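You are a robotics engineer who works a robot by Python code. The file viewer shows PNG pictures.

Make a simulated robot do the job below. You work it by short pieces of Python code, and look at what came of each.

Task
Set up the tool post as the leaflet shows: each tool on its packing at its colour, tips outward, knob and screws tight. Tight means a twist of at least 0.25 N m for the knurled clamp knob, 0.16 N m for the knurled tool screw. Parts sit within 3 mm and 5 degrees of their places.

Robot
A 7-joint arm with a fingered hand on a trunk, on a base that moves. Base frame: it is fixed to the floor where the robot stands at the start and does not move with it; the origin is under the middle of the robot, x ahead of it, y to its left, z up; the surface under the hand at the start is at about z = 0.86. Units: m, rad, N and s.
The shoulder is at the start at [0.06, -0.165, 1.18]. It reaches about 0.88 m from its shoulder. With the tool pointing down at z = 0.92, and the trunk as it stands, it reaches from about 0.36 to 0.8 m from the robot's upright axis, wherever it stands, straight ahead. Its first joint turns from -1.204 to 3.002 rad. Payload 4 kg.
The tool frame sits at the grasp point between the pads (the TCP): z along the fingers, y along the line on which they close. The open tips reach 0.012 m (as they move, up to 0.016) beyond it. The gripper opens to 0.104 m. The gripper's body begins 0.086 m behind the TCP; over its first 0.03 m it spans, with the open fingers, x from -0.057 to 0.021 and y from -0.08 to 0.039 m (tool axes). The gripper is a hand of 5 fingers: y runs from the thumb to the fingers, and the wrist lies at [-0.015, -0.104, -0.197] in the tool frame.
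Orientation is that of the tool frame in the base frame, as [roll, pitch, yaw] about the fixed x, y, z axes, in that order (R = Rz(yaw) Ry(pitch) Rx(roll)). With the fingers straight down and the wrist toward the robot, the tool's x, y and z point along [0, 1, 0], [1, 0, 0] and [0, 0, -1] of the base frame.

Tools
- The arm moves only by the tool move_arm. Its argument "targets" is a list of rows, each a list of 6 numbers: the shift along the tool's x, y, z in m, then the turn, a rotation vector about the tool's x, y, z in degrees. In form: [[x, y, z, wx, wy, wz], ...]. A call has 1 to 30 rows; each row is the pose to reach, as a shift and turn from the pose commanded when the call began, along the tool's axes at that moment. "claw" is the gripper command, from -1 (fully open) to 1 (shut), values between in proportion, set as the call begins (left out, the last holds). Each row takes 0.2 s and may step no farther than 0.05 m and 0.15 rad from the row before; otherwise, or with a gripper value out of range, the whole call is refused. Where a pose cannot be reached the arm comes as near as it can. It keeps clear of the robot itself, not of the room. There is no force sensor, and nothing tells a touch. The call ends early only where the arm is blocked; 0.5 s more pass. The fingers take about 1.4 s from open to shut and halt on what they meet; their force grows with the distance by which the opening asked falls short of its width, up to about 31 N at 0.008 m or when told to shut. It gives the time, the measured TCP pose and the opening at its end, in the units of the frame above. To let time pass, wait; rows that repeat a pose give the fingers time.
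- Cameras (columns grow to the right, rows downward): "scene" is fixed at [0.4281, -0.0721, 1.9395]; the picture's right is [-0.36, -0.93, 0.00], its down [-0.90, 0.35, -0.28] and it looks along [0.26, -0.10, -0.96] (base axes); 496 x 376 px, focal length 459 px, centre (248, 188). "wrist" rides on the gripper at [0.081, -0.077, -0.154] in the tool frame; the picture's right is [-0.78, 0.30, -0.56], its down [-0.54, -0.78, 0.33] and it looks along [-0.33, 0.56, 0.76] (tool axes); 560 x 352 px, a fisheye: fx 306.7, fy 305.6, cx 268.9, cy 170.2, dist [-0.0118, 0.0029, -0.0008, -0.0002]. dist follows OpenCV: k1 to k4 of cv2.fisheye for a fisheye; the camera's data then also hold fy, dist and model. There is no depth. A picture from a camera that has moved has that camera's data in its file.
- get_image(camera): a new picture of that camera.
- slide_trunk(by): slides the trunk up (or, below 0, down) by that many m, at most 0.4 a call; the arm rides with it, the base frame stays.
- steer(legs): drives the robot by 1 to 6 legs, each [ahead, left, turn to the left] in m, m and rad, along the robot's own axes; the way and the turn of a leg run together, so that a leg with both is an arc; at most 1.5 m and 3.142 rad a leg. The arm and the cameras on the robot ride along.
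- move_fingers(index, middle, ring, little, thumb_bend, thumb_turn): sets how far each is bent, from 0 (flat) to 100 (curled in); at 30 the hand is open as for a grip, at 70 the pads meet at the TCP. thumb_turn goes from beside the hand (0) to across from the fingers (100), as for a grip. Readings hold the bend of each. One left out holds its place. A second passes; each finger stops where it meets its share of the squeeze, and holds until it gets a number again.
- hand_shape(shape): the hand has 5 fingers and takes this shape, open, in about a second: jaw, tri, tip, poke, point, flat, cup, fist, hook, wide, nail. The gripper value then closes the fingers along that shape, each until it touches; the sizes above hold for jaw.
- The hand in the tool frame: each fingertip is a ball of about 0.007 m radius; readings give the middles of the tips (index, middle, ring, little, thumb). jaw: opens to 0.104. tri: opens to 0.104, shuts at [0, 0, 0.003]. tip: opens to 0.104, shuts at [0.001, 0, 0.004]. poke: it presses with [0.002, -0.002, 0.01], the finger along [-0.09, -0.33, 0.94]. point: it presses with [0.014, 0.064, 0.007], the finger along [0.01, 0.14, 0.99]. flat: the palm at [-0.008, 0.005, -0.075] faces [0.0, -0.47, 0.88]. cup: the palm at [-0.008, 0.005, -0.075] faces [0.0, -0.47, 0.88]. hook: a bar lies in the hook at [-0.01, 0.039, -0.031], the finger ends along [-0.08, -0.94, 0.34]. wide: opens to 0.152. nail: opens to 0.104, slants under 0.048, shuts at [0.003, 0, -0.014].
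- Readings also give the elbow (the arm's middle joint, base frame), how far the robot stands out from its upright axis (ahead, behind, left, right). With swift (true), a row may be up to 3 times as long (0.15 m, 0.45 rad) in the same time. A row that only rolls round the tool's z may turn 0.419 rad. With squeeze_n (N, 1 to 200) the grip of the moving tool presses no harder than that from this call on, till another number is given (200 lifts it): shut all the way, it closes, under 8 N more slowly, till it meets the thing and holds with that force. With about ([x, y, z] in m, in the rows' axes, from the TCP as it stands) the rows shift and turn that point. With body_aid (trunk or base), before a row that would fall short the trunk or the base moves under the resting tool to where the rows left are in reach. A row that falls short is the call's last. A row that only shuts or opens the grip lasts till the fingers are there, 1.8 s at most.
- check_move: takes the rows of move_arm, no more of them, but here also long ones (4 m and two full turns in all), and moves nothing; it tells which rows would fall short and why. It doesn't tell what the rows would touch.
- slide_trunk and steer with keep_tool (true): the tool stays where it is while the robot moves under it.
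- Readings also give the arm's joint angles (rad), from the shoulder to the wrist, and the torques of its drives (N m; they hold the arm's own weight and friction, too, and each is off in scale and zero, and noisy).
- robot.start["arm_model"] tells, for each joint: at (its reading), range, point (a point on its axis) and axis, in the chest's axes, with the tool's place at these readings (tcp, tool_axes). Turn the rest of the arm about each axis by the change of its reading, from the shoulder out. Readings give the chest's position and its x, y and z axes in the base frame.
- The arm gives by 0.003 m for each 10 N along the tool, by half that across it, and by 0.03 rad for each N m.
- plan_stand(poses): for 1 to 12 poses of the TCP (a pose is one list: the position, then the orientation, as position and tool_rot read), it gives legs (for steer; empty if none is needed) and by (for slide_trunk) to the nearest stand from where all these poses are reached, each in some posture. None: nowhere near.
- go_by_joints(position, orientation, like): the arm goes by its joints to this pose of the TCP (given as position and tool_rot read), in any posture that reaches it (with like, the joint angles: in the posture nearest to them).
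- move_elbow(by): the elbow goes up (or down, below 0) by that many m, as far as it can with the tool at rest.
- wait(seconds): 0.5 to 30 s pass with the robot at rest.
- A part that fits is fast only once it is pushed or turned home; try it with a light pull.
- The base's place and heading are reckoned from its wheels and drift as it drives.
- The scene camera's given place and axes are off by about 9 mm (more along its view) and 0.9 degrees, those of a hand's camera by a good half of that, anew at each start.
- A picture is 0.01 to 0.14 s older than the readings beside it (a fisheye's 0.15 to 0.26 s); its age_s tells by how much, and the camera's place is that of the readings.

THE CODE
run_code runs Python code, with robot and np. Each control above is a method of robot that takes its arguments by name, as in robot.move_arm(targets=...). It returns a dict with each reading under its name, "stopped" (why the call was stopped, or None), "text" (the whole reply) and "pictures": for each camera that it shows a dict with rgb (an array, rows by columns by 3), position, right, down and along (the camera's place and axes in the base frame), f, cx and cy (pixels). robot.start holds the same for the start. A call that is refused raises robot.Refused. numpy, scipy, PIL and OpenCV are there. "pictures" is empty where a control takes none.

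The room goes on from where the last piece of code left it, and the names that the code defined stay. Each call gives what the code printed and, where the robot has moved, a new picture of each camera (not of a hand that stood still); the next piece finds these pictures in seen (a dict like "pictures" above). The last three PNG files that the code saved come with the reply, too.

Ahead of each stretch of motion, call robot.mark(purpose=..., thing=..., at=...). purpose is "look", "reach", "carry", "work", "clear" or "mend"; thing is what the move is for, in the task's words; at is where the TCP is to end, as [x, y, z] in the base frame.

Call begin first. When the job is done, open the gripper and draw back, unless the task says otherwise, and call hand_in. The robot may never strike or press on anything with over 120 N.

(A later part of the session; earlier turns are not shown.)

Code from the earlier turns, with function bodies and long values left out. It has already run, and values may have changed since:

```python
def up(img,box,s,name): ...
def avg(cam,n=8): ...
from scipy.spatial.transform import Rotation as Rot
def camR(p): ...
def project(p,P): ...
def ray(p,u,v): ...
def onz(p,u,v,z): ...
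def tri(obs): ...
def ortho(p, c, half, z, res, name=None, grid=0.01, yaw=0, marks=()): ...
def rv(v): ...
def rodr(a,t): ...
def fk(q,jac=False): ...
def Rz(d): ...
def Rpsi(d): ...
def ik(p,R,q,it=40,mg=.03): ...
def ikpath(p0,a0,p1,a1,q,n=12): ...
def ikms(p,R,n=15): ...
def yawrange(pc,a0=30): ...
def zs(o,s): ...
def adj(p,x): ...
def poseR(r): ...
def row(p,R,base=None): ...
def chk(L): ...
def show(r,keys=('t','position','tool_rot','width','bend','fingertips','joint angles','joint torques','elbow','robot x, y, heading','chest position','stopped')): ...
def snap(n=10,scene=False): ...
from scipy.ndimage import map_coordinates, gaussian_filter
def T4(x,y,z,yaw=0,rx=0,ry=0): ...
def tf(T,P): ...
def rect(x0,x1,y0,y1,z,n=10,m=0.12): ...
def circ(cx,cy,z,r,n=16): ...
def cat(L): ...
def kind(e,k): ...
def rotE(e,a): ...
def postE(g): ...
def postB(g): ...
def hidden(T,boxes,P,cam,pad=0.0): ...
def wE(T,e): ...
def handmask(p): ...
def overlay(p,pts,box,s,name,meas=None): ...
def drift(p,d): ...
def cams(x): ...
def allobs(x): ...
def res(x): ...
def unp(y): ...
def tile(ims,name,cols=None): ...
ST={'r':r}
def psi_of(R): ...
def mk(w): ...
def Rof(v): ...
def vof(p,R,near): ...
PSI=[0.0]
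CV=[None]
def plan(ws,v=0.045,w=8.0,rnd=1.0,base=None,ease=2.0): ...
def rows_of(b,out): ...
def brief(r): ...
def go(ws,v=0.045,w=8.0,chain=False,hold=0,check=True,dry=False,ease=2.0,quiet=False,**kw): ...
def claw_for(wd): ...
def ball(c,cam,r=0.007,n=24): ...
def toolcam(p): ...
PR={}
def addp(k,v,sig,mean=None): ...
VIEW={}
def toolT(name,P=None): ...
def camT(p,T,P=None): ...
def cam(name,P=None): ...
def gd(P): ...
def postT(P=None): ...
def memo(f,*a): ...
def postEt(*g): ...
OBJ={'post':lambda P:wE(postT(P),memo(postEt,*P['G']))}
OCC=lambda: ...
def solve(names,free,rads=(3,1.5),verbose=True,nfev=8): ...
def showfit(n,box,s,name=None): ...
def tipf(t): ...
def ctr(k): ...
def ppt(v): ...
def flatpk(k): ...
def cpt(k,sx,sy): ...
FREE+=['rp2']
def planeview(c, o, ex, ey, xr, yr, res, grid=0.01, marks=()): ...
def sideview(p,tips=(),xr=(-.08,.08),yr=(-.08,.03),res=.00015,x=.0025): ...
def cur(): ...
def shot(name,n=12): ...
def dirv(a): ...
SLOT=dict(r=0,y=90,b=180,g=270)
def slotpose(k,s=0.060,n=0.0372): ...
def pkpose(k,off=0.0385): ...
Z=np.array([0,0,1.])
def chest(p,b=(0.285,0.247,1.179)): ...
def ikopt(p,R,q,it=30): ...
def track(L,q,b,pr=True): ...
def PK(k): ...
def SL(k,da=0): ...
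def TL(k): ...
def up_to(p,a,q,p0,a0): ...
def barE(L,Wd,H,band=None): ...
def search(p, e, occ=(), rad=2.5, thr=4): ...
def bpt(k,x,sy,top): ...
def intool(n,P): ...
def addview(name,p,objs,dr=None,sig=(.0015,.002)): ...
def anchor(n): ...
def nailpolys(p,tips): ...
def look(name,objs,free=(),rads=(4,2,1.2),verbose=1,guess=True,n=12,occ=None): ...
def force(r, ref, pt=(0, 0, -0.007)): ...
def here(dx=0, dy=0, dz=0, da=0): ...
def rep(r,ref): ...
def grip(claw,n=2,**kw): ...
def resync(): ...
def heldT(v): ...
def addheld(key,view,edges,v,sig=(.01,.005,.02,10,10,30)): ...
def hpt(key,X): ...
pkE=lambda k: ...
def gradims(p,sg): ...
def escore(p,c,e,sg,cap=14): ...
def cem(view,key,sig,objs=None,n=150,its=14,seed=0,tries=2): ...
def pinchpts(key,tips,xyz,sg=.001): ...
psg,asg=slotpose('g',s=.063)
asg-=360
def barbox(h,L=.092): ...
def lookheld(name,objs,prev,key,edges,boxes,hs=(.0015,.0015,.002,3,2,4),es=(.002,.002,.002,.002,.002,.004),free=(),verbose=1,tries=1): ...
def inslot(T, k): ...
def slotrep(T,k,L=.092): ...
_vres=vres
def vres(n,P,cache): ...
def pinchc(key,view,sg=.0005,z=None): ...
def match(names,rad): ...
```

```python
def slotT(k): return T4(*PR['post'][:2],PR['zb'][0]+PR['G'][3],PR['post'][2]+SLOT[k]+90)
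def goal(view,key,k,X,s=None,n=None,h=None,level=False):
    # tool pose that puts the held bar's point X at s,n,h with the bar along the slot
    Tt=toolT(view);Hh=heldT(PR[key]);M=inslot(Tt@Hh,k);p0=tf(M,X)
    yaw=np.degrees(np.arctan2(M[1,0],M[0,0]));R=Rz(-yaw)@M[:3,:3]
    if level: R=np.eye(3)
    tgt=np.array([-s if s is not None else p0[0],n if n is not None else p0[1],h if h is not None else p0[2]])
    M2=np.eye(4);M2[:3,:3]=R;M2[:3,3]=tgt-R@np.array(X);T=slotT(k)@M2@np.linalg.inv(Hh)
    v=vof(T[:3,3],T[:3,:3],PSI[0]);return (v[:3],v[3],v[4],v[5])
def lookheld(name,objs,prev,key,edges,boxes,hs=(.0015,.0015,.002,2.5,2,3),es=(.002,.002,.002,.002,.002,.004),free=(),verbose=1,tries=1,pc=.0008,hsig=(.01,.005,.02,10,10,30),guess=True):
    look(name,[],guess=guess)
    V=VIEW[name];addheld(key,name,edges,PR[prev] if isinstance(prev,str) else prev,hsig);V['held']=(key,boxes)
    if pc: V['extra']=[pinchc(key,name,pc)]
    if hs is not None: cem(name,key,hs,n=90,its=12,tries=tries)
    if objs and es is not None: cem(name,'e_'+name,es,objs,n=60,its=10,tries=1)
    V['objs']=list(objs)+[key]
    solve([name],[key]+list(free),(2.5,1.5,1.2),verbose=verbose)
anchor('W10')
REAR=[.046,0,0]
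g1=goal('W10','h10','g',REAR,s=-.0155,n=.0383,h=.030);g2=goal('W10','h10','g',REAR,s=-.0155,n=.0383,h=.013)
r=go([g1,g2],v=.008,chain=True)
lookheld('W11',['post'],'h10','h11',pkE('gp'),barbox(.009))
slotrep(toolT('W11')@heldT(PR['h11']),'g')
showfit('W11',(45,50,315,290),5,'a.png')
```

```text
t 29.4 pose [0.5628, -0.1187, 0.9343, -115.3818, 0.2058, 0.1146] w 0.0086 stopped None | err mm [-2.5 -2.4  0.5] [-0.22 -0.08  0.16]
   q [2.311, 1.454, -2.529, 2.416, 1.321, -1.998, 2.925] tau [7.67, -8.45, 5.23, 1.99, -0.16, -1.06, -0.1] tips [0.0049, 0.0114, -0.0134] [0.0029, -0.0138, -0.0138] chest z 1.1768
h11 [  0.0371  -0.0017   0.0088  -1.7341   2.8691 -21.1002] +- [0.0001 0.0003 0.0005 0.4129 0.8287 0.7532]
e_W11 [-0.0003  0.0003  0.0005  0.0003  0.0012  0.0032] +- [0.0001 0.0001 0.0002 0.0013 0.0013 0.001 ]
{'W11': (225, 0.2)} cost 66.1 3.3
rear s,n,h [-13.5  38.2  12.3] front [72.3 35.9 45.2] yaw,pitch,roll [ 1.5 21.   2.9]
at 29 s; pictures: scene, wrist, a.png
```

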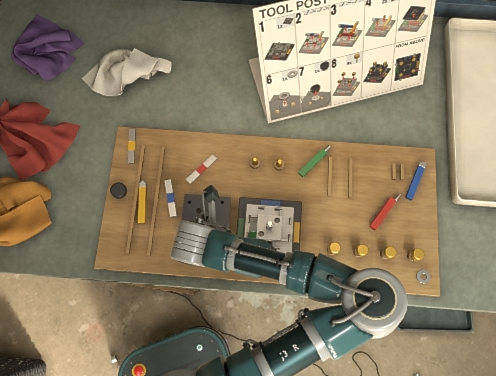

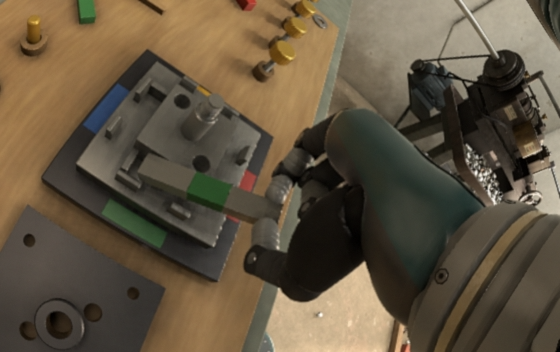

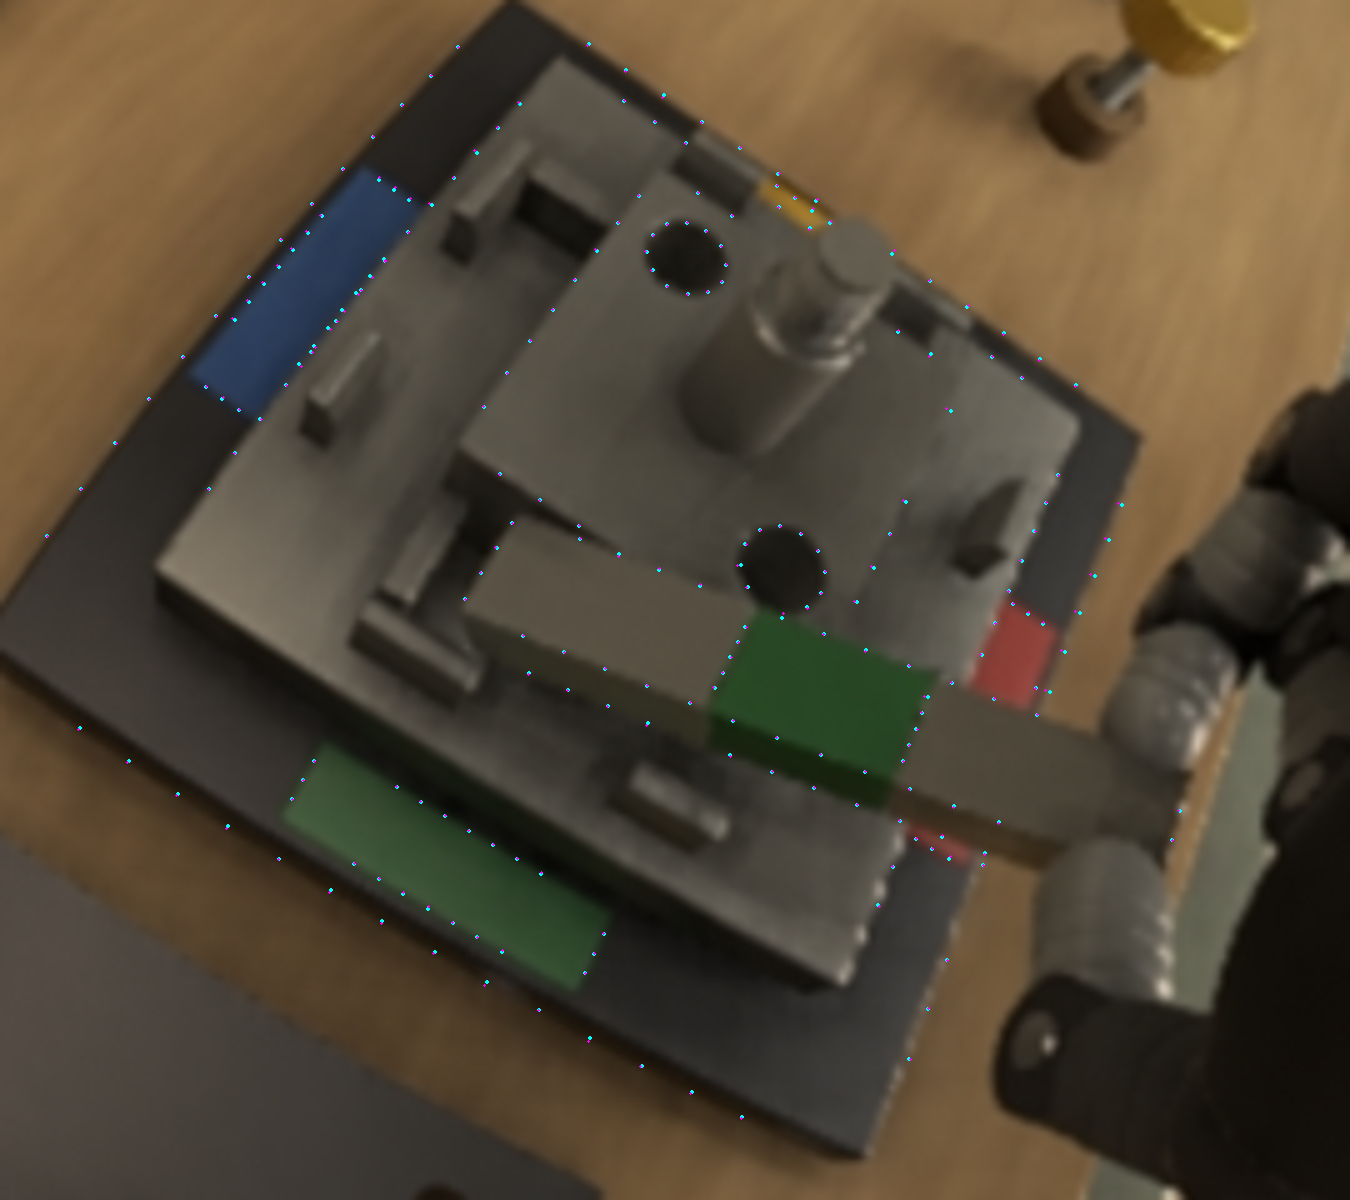

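```python
def tipsmid(r=None): return np.array((r or ST['r'])['fingertips'])[[0,4]].mean(0)
def slotgo(k,s,n,h,psi_off=0,tm=None):
    # level tool pose with the middle of the two tips at s,n,h of slot k
    a=PR['post'][2]+SLOT[k]+psi_off;a+=360*np.round((PSI[0]-a)/360);tm=tipsmid() if tm is None else tm
    return (tf(slotT(k),[-s,n,h])-Rpsi(a)@tm,a)
def tipsinslot(view,k): return (tf(inslot(toolT(view),k),np.array(VIEW[view]['p']['r']['fingertips'])[[0,4]])*[-1000,1000,1000]).round(1)
print(tipsinslot('W11','g'));anchor('W11');ref=ST['r']
po=-1.0
r=go([slotgo('g',.059,.0378,.047,po),slotgo('g',.059,.0378,.036,po),slotgo('g',.061,.0378,.022,po*.7),slotgo('g',.063,.0377,.0105,po*.5)],v=.007,chain=True);rep(r,ref)
v=PR['h11'].copy();v[[0,2,5]]=[.0428,-.0045,-2]
lookheld('W12',['post'],v,'h12',pkE('gp'),barbox(.009))
slotrep(toolT('W12')@heldT(PR['h12']),'g');print(tipsinslot('W12','g'))
showfit('W12',(25,30,315,290),5,'a.png')
```

```text
[[61.8 24.  50.9]
 [63.6 49.3 51.3]]
t 31.5 pose [0.5613, -0.1179, 0.8945, -115.3245, 0.1485, 0.1719] w 0.0085 stopped None | err mm [-1.7 -1.8  1.8] [0.5  0.15 0.17]
   q [1.895, 1.447, -2.267, 2.386, 1.203, -1.925, 2.964] tau [6.82, -4.26, 4.36, 2.95, 0.09, -1.18, -0.19] tips [0.0049, 0.0114, -0.0134] [0.0026, -0.0131, -0.0148] chest z 1.1816
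z 0.8945 cmd 0.8927 F [2.6 1.  2.6] tips [0.0049, 0.0114, -0.0134] [0.0026, -0.0131, -0.0148] w 0.0085
h12 [ 0.0407 -0.0017 -0.0054 -0.8789  3.286  -1.5747] +- [0.0002 0.0003 0.0005 0.6054 0.7882 1.1239]
e_W12 [ 0.0003 -0.0014  0.0001 -0.001   0.0009  0.0032] +- [0.0001 0.0001 0.0002 0.0012 0.0013 0.001 ]
{'W12': (193, 0.2)} cost 52.5 3.9
rear s,n,h [-19.7  37.9   2.6] front [72.3 36.8  4.7] yaw,pitch,roll [0.7 1.3 3.3]
[[62.2 24.4 11.5]
 [64.4 48.9 12.9]]
at 32 s; pictures: scene, wrist, a.png
```

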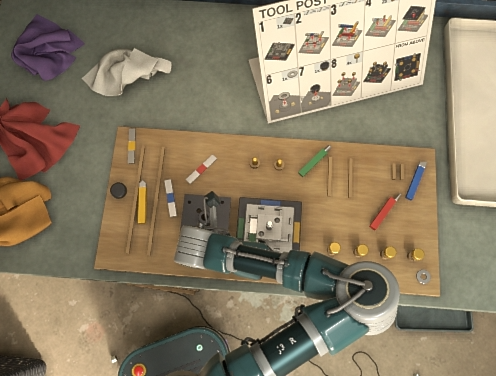

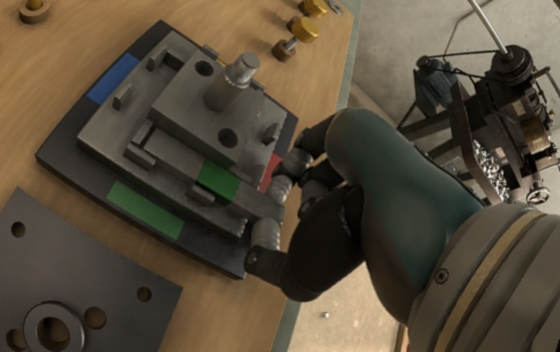

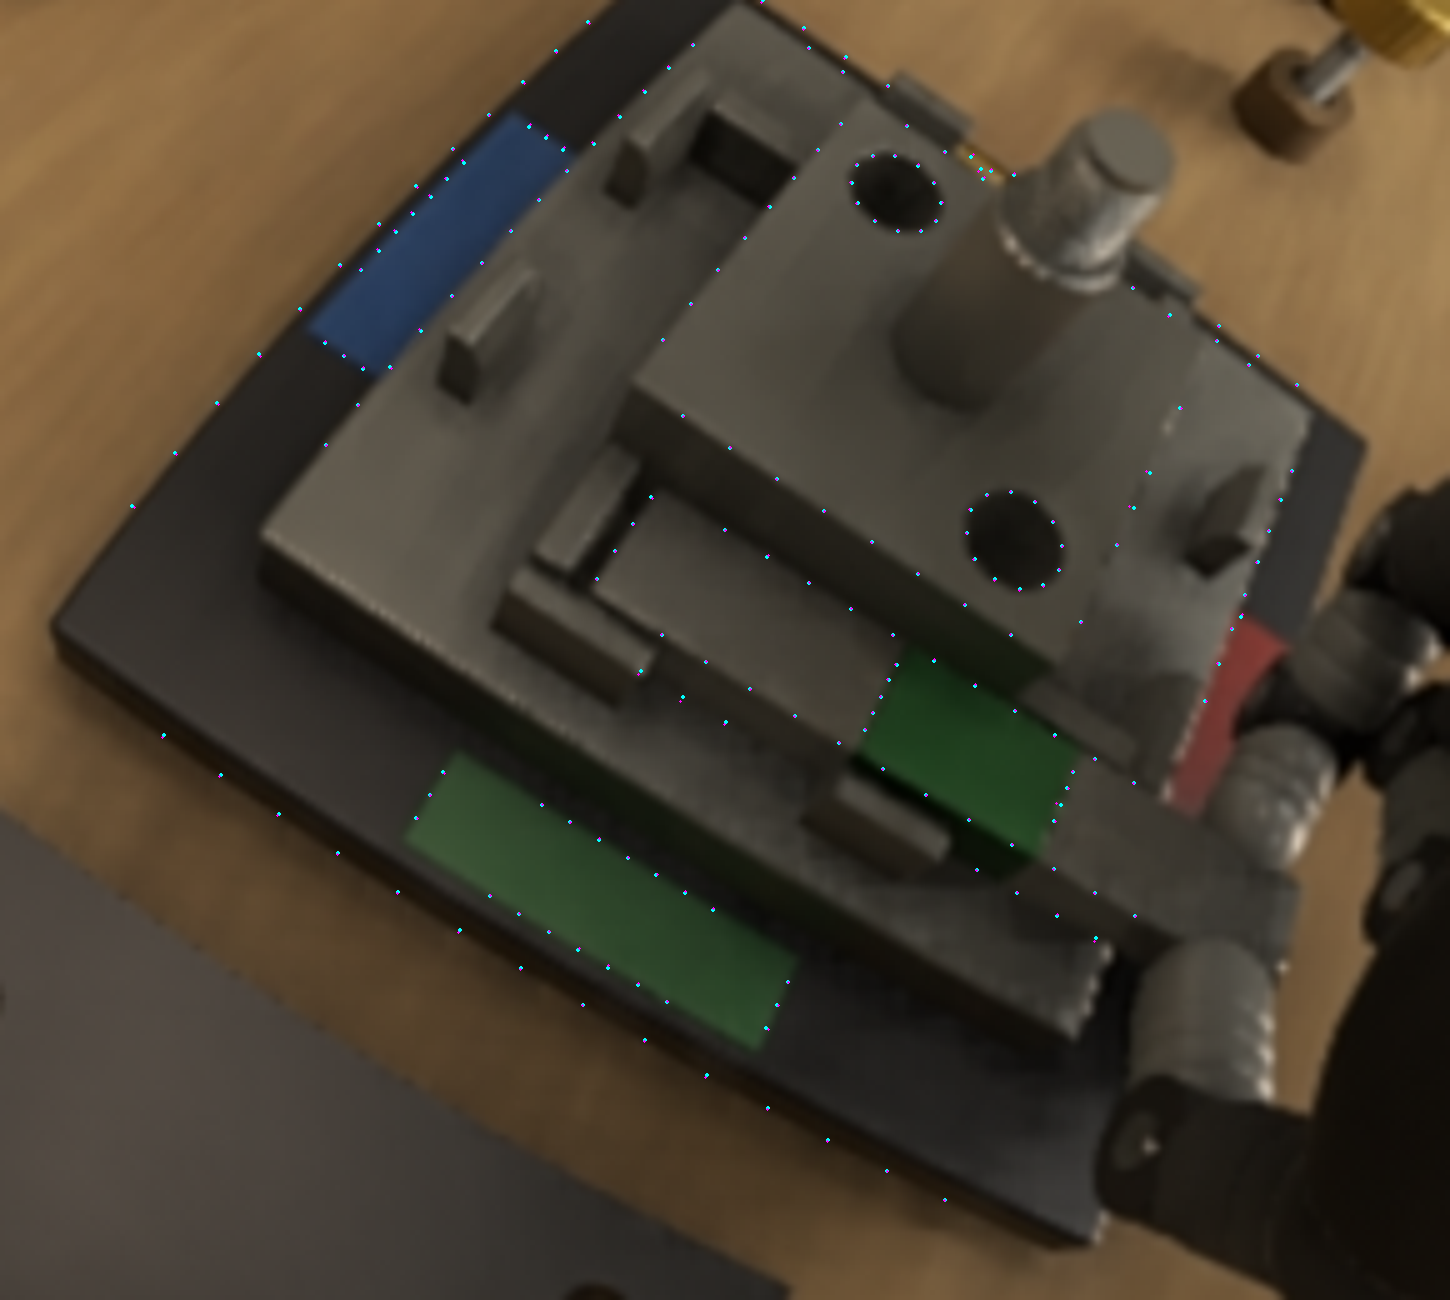

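```python
addp('LG',[.047,.050,.010,-.028,-.0115,.014,.028,-.023,.045],.001)  # n0,n1,h, rear lug s0,s1, front lug s0,s1, stop face s, stop n1
def lugE(pz,*l):
    n0,n1,h,a0,a1,b0,b1,sf,sn=l;L=[]
    for a in(0,90,180,270):
        L+=[rotE(kind(rect(-n1,-n0,-a1,-a0,pz+h,(1,4,1,4),.5 if 0 else .25),0),a),rotE(kind(rect(-n1,-n0,-b1,-b0,pz+h,(1,4,1,4),.25),0),a),rotE(kind(rect(-sn,-.0285,-sf,.028,pz+h,(4,1,4,1),.25),0),a)]
    return cat(L)
def postB(g):
    B=[(-g['p'],g['p'],-g['p'],g['p'],0,g['pz']),(-g['c'],g['c'],-g['c'],g['c'],0,g['cz']),(-.007,.007,-.007,.007,0,.082)]
    n0,n1,h,a0,a1,b0,b1,sf,sn=PR['LG']
    for a in(0,90,180,270):
        for bx in[(-n1,-n0,-a1,-a0),(-n1,-n0,-b1,-b0),(-sn,-.028,-sf,.028)]:
            c=np.array([[bx[0],bx[2],0],[bx[1],bx[3],0]])@Rz(a).T
            B.append((c[:,0].min(),c[:,0].max(),c[:,1].min(),c[:,1].max(),0,g['pz']+h))
    return B
OBJ['lugs']=lambda P:wE(postT(P),memo(lugE,P['G'][3],*P['LG']))
vs=['W3','W10','W11','W12']
for n in vs: VIEW[n]['objs'].append('lugs')
solve(vs,['LG'],(1.5,1.2,1.0))
tile([ortho(cam(n),PR['post'][:2],0.075,PR['zb'][0]+PR['G'][3]+PR['LG'][2],0.00019,'/tmp/t.png',grid=0.01,yaw=np.radians(PR['post'][2])) for n in('W3','W12')],'b.png')
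showfit('W12',(60,40,300,260),6,'a.png')
```

```text
LG [ 0.0472  0.0501  0.0116 -0.0274 -0.0112  0.0144  0.0283 -0.0228  0.0448] +- [0.     0.     0.0001 0.0001 0.0002 0.0001 0.0001 0.0001 0.0001]
e_W3 [-0.0004  0.0001 -0.0008 -0.0009 -0.0002  0.0037] +- [0.0001 0.0001 0.0002 0.0007 0.0012 0.0006]
e_W10 [ 0.0014  0.0001  0.0001 -0.0006 -0.0022 -0.0076] +- [0.0001 0.0001 0.0002 0.0013 0.0014 0.001 ]
e_W11 [-0.0003  0.0002  0.0006  0.0007  0.0011  0.0035] +- [0.0001 0.0001 0.0002 0.0012 0.0013 0.0009]
e_W12 [ 0.0004 -0.0013  0.0001 -0.0005  0.0007  0.0037] +- [0.0001 0.0001 0.0002 0.0011 0.0012 0.0009]
{'W3': (379, 0.19), 'W10': (301, 0.2), 'W11': (304, 0.2), 'W12': (275, 0.2)} cost 341.9 32.9
at 32 s; pictures: t.png, b.png, a.png
```

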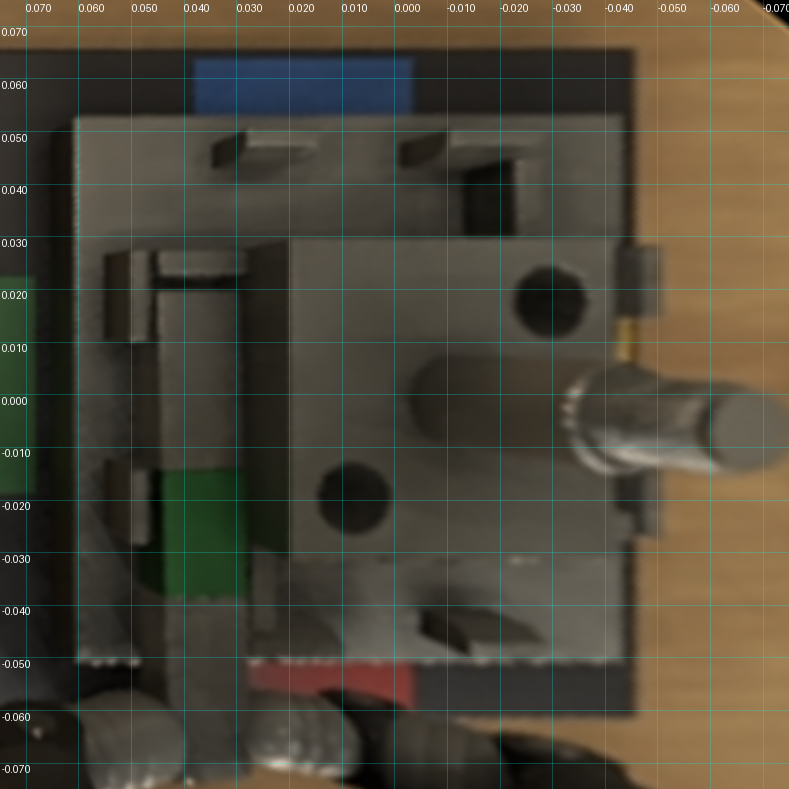

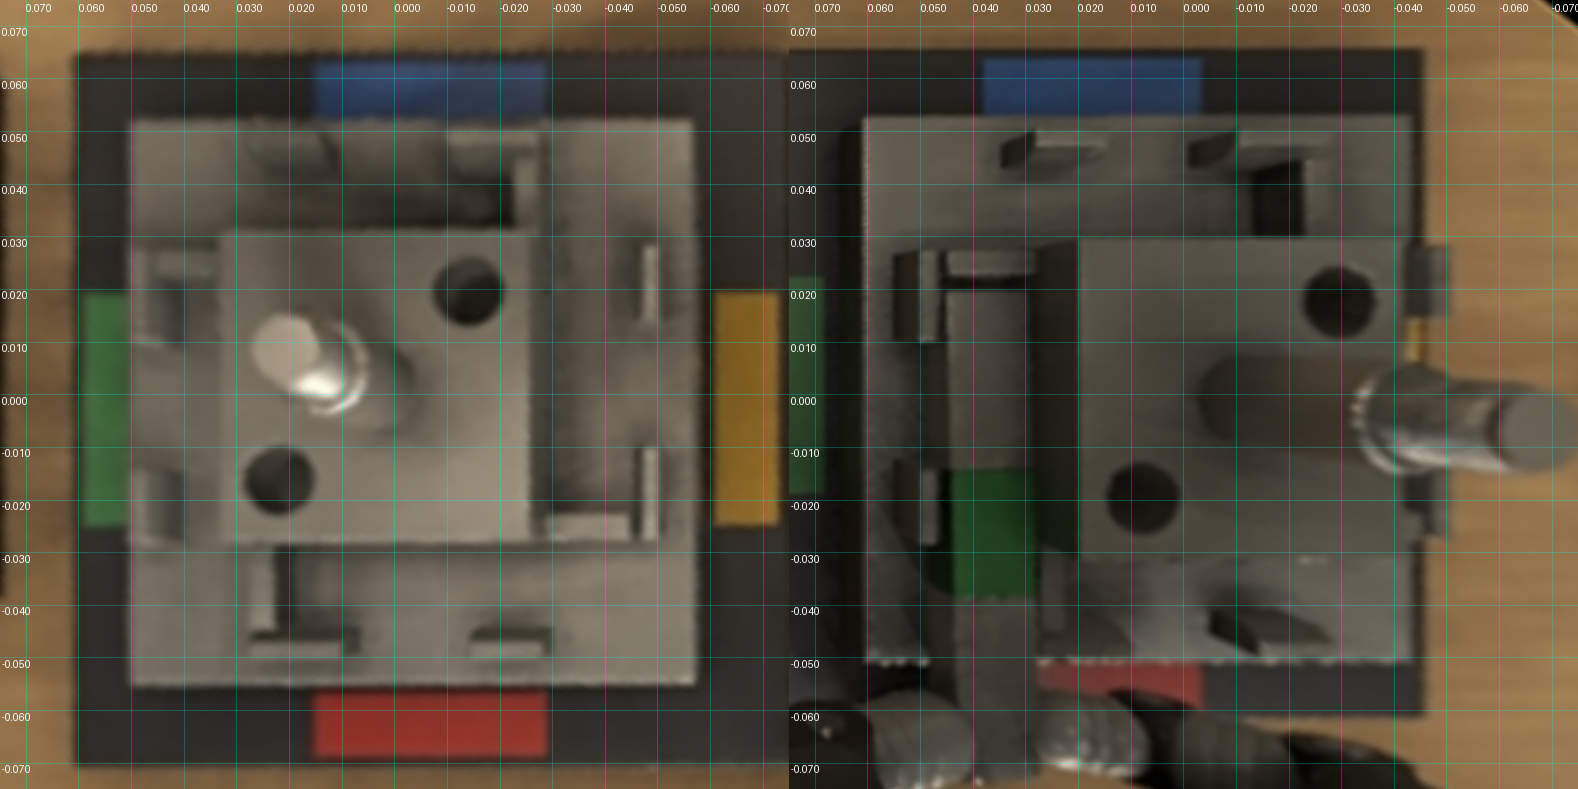

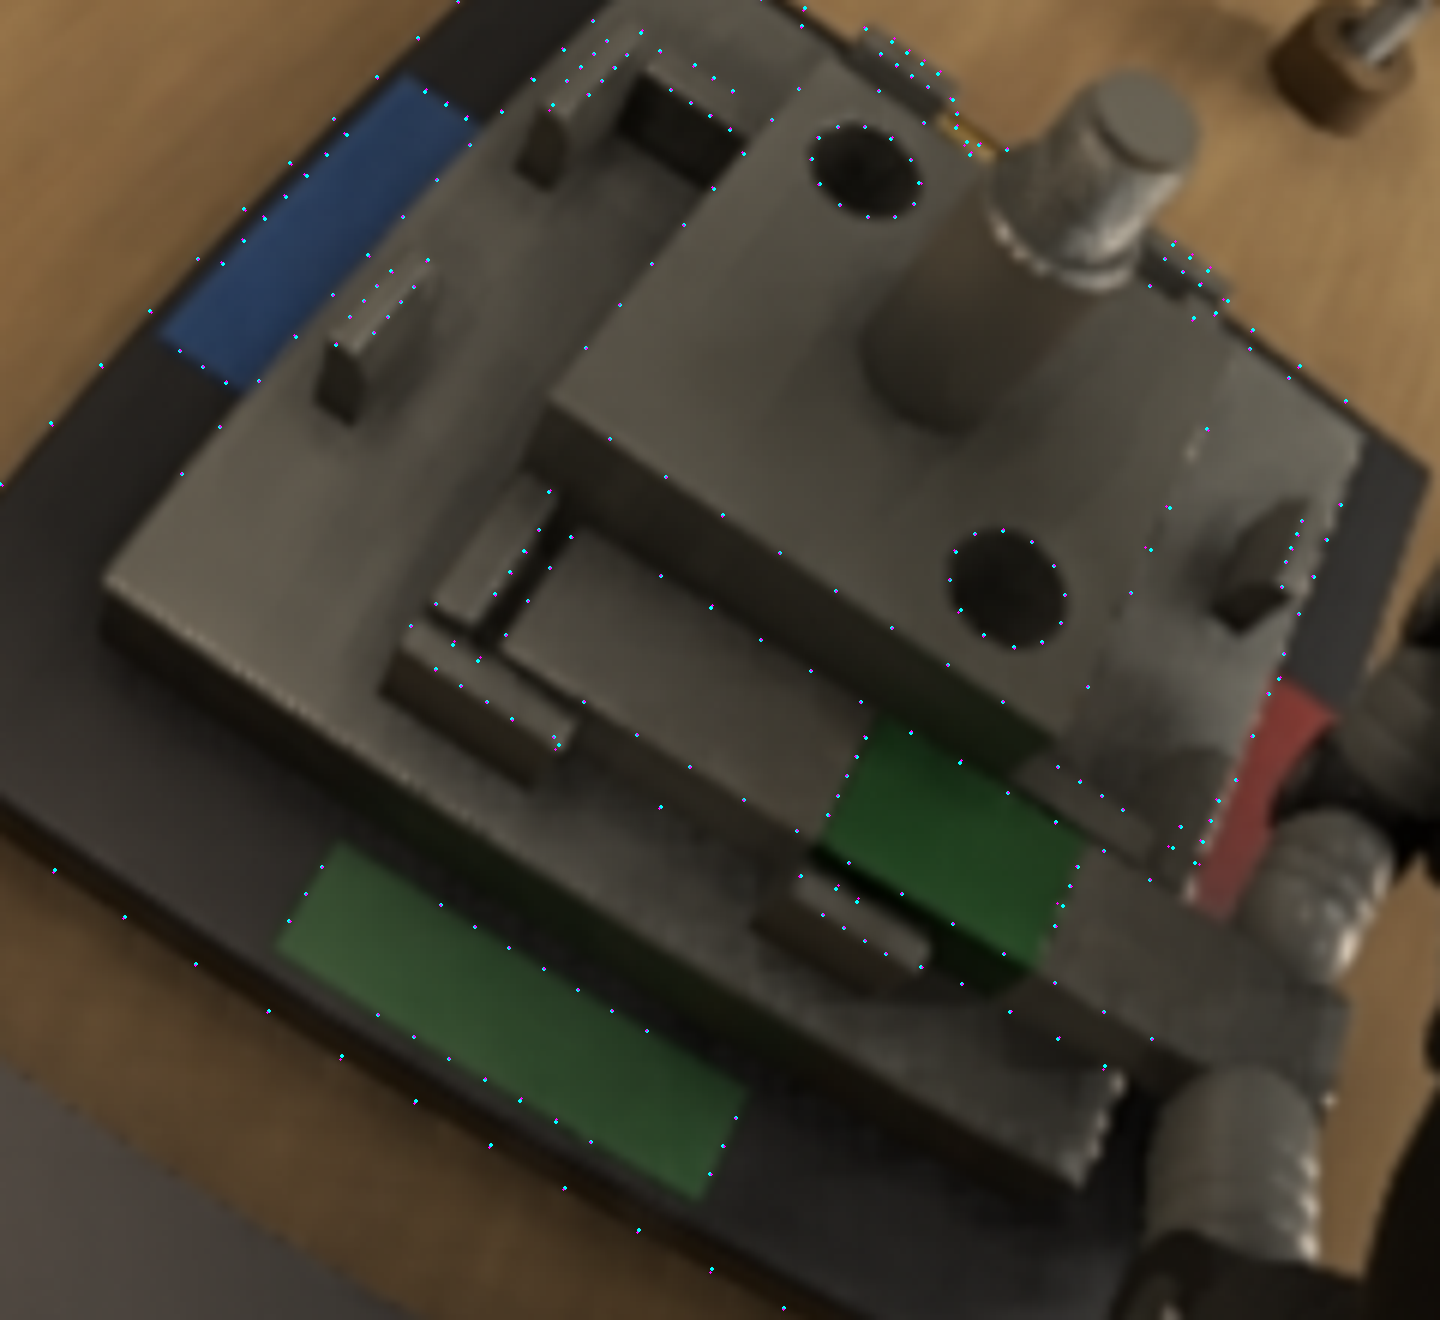

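```python
anchor('W12')
r=go([here(dx=.0012,dy=-.0003,dz=-.003),here(dx=.0034,dy=-.0004,dz=-.0035)],v=.003,chain=True,ease=1);rep(r,ref)
robot.mark(purpose='clear',thing='green packing',at=list(CV[0][:3]+Z*.05))
r=grip(claw_for(.027),1)
def addslotbar(key,k,edges,v,z0):
    # a bar that lies in slot k: [s of its middle, n, yaw]
    addp(key,v,[.01,.003,3]);OBJ[key]=lambda P:wE(T4(*P['post'][:2],P['zb'][0]+P['G'][3],P['post'][2]+SLOT[k]+90)@T4(-P[key][0],P[key][1],z0(P),P[key][2]),edges(P))
addslotbar('gp_in','g',pkE('gp'),[.0235,.037,0],lambda P:0)
look('W13',['post','lugs','gp_in'],free=['gp_in'],rads=(4,2.5,1.5,1.2));print(tipsinslot('W13','g'))
showfit('W13',(60,40,300,260),6,'a.png')
```

```text
t 32.5 pose [0.5634, -0.1174, 0.8923, -115.2101, 0.034, 0.0573] w 0.009 stopped None | err mm [-2.6  0.4  1.9] [ 0.33 -0.02 -0.18]
   q [1.864, 1.442, -2.234, 2.374, 1.203, -1.927, 2.955] tau [8.05, -3.74, 5.39, 0.52, -0.9, -0.44, -0.05] tips [0.0027, 0.011, -0.0131] [0.0021, -0.0125, -0.0152] chest z 1.1776
z 0.8923 cmd 0.8904 F [-2.9  4.   7.7] tips [0.0027, 0.011, -0.0131] [0.0021, -0.0125, -0.0152] w 0.009
t 34.0 pose [0.5659, -0.1182, 0.8908, -115.4392, 0.2058, 0.0573] w 0.0299 stopped None | err mm [-0.1 -0.4  0.4] [ 0.1   0.15 -0.18]
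   q [1.862, 1.44, -2.234, 2.368, 1.204, -1.92, 2.957] tau [7.6, -4.53, 5.0, 3.1, -0.09, -0.96, -0.13] tips [0.0019, 0.0211, -0.0145] [0.0014, -0.0236, -0.0151] chest z 1.1784
gp_in [0.0237 0.0362 0.5075] +- [0.0001 0.0001 0.1709]
e_W13 [ 0.0005 -0.001  -0.0005 -0.0005  0.0016  0.0013] +- [0.0001 0.0001 0.0001 0.001  0.0012 0.0009]
{'W13': (294, 0.28)} cost 111.6 1.9
[[61.5 15.4  7.5]
 [61.8 60.1  8.2]]
at 34 s; pictures: scene, wrist, a.png
```

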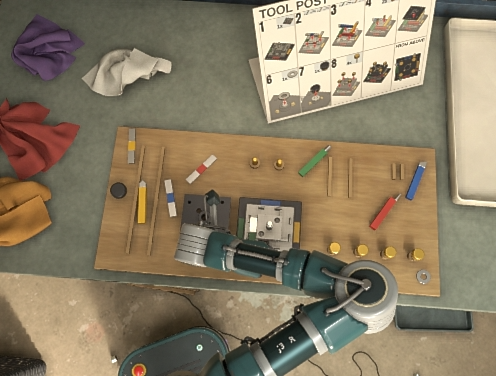

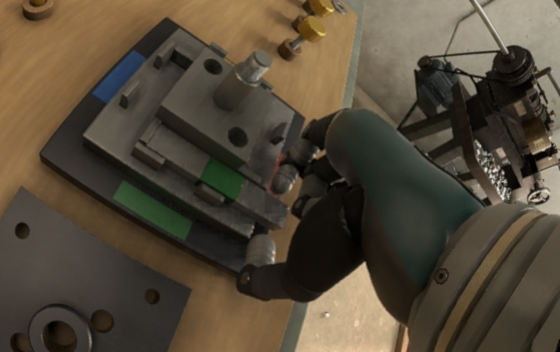

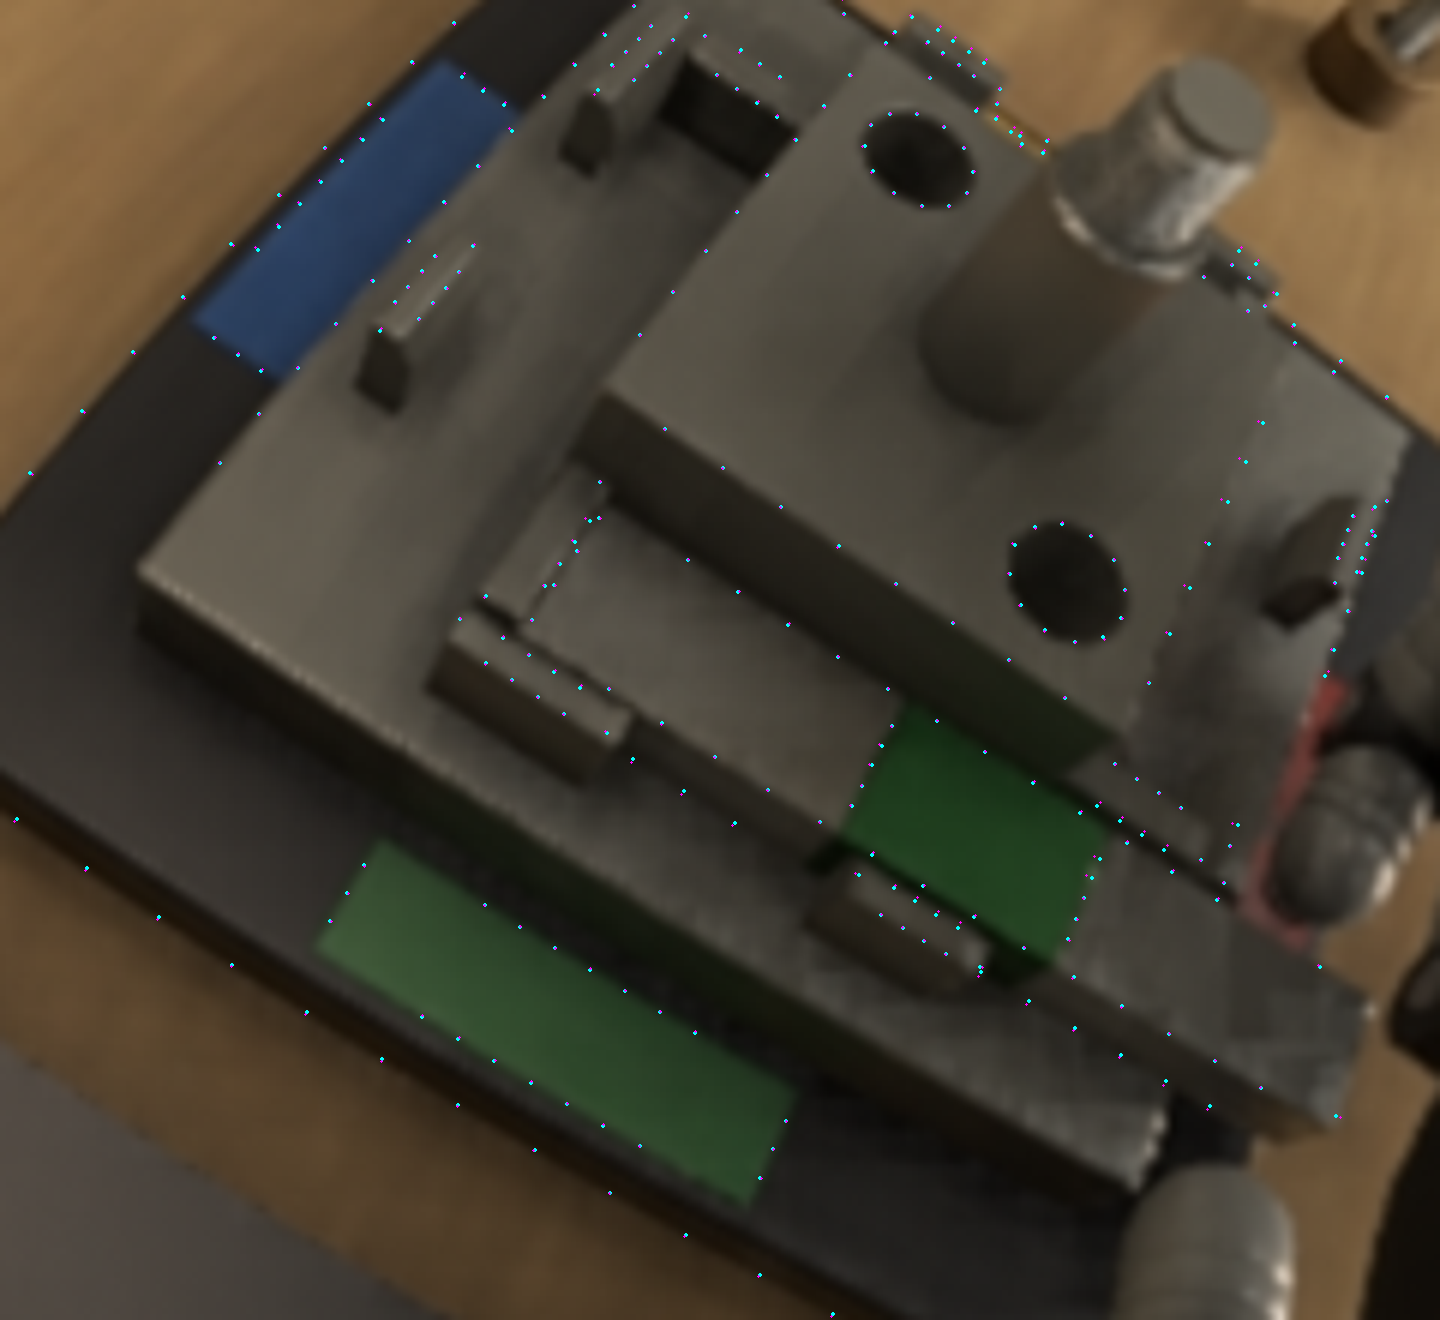

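```python
zb=PR['zb'][0]
yb=np.radians(PR['bp'][2])
tile([ortho(cam(n),PR['bp'][:2],(0.09,.07),zb+.006,0.00028,'/tmp/t.jpg',grid=0.01,yaw=yb) for n in('S2','W1','W3')],'a.png')
yb=np.radians(PR['yp'][2])
tile([ortho(cam(n),PR['yp'][:2],(0.08,.07),zb+.005,0.00028,'/tmp/t.jpg',grid=0.01,yaw=yb) for n in('S2','W1','W2')],'b.png')
anchor('W13')
def seq(k,sl):
    p,a=pkpose(k,.038);q,b=slotpose(sl)
    return [(p+Z*.94,a),(p+Z*.864,a),(p+Z*.96,a),(q+Z*.96,b),(q+Z*.89,b),(q+Z*.96,b)]
h=[here(dz=.07)]
def chk(ws):
    b=CV[0];out=[];prev=b
    for w_ in ws:
        v=mk(w_);n=int(abs(v[3]-prev[3])/100)+1
        out+=[prev+(v-prev)*(i+1)/n for i in range(n)];prev=v
    print(len(out),robot.check_move(targets=rows_of(b,np.array(out)))['text'].split('\n')[0])
chk(h+seq('rp2','r')+seq('yp','y')+seq('bp','b'))
chk(h+seq('yp','y')+seq('bp','b')+seq('rp2','r'))
```

```text
20 would fall short: row 1 (row 1: joint 3, 6 at its end (1 is at the shoulder); short by 0.013 m and 0.0 rad; another posture of the arm reaches the last pose; with body_aid the robot looks for a place from which the rows are in reach)
21 would fall short: row 1 (row 1: joint 3, 6 at its end (1 is at the shoulder); short by 0.013 m and 0.0 rad; another posture of the arm reaches the last pose; with body_aid the robot looks for a place from which the rows are in reach)
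at 34 s; pictures: scene, wrist, a.png, b.png
```

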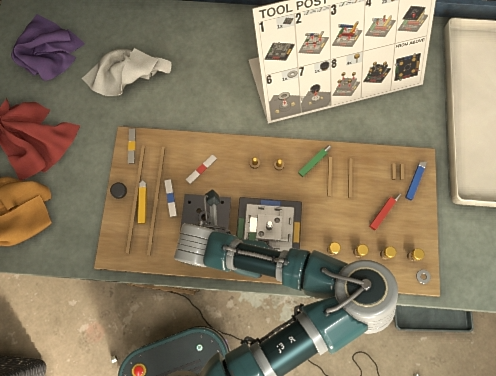

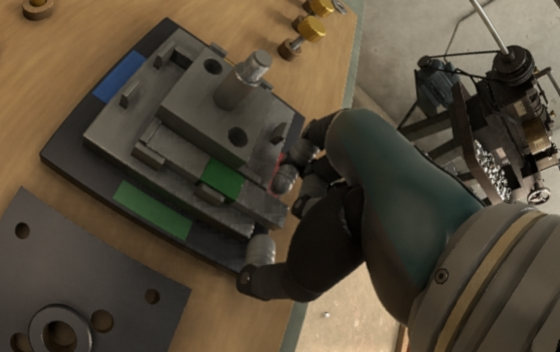

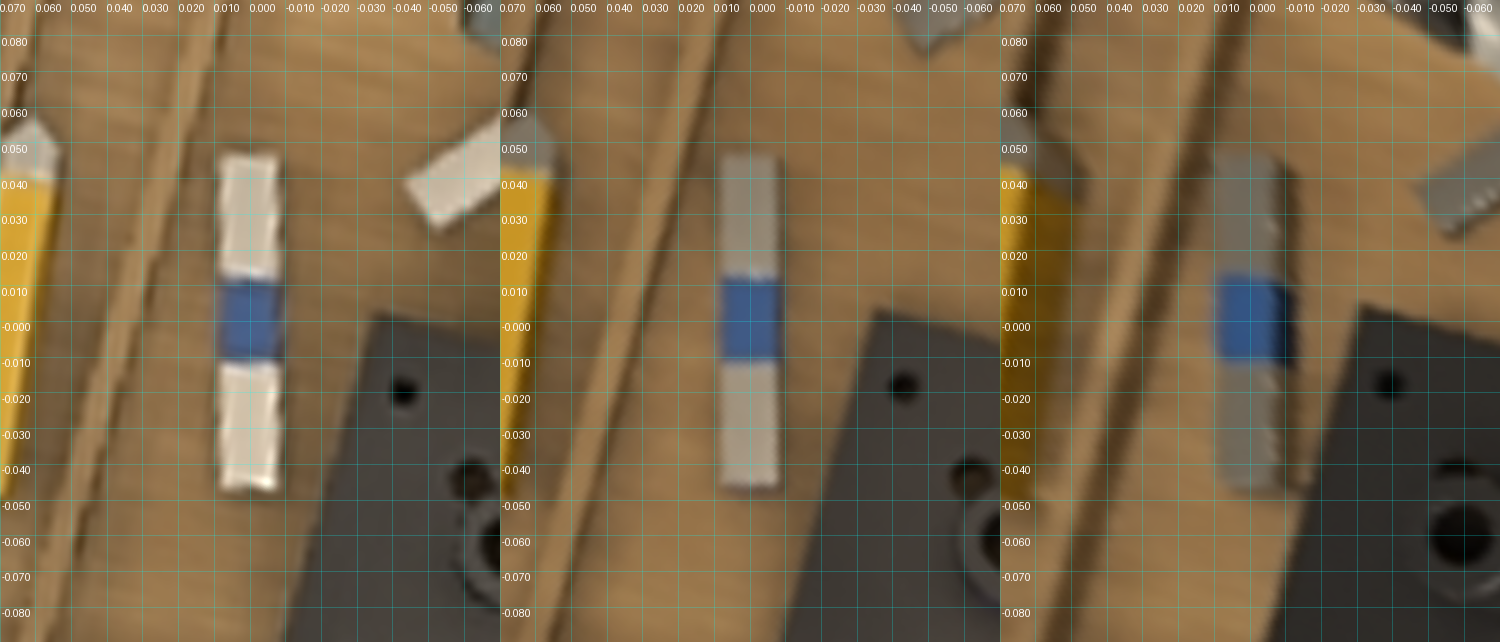

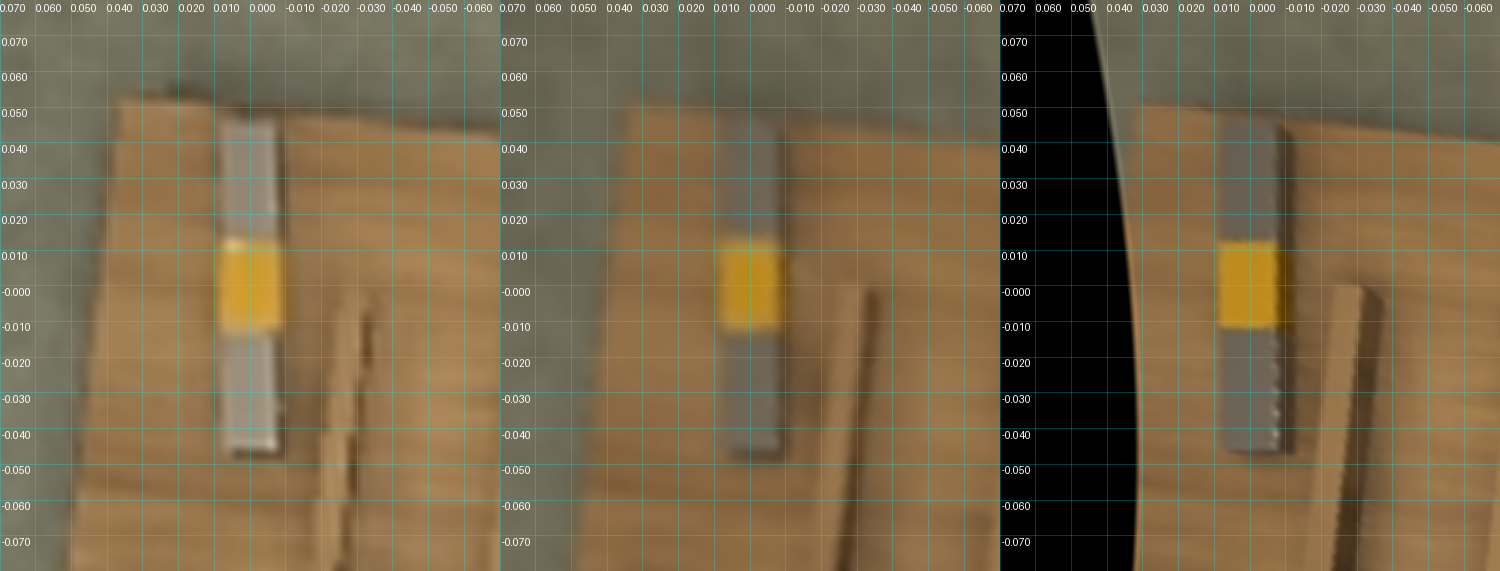

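```python
p_,a_=pkpose('rp2',.0385);TZ=zb-.0072
ws=[here(dz=.04),([.64,-.085,.97],-75),([.78,-.10,.95],5),(p_+Z*(TZ+.04),a_),(p_+Z*(TZ+.014),a_)]
robot.mark(purpose='reach',thing='red packing',at=[*p_[:2],TZ])
r=go(ws,v=[.03,.045,.045,.04,.02],chain=True)
if r:
    look('W14',[],guess=False);cem('W14','e_W14',[.002,.002,.002,.002,.002,.004],['rp2'],n=60,its=10,tries=1);VIEW['W14']['objs']=['rp2'];solve(['W14'],[],(2.5,1.5,1.2))
    print(intool('W14',np.r_[PR['rp2'][:2],zb]+0.0385*dirv(PR['rp2'][2])),anchor('W14'))
    showfit('W14',(110,110,330,310),6,'a.png')
```

```text
t 39.0 pose [0.8279, -0.1156, 0.8785, 24.4196, 0.0913, -0.0573] w 0.0277 stopped None | err mm [0.7 0.9 0.2] [-0.16  0.09 -0.06]
   q [1.747, 1.307, -2.103, 1.637, 1.723, -0.569, -0.206] tau [13.59, -2.86, 7.66, 0.47, 0.14, 0.93, -0.14] tips [0.0019, 0.0211, -0.0145] [0.0019, -0.021, -0.0142] chest z 1.1825
e_W14 [ 0.0002  0.0006  0.0013  0.      0.0002 -0.0001] +- [0.0003 0.0001 0.0005 0.002  0.0019 0.0018]
{'W14': (30, 0.2)} cost 6.0 0.9
[0.0025 0.0001 0.0065] [ 0.8271 -0.1165  0.878  24.4051  0.0321  0.1348]
at 39 s; pictures: scene, wrist, a.png
```

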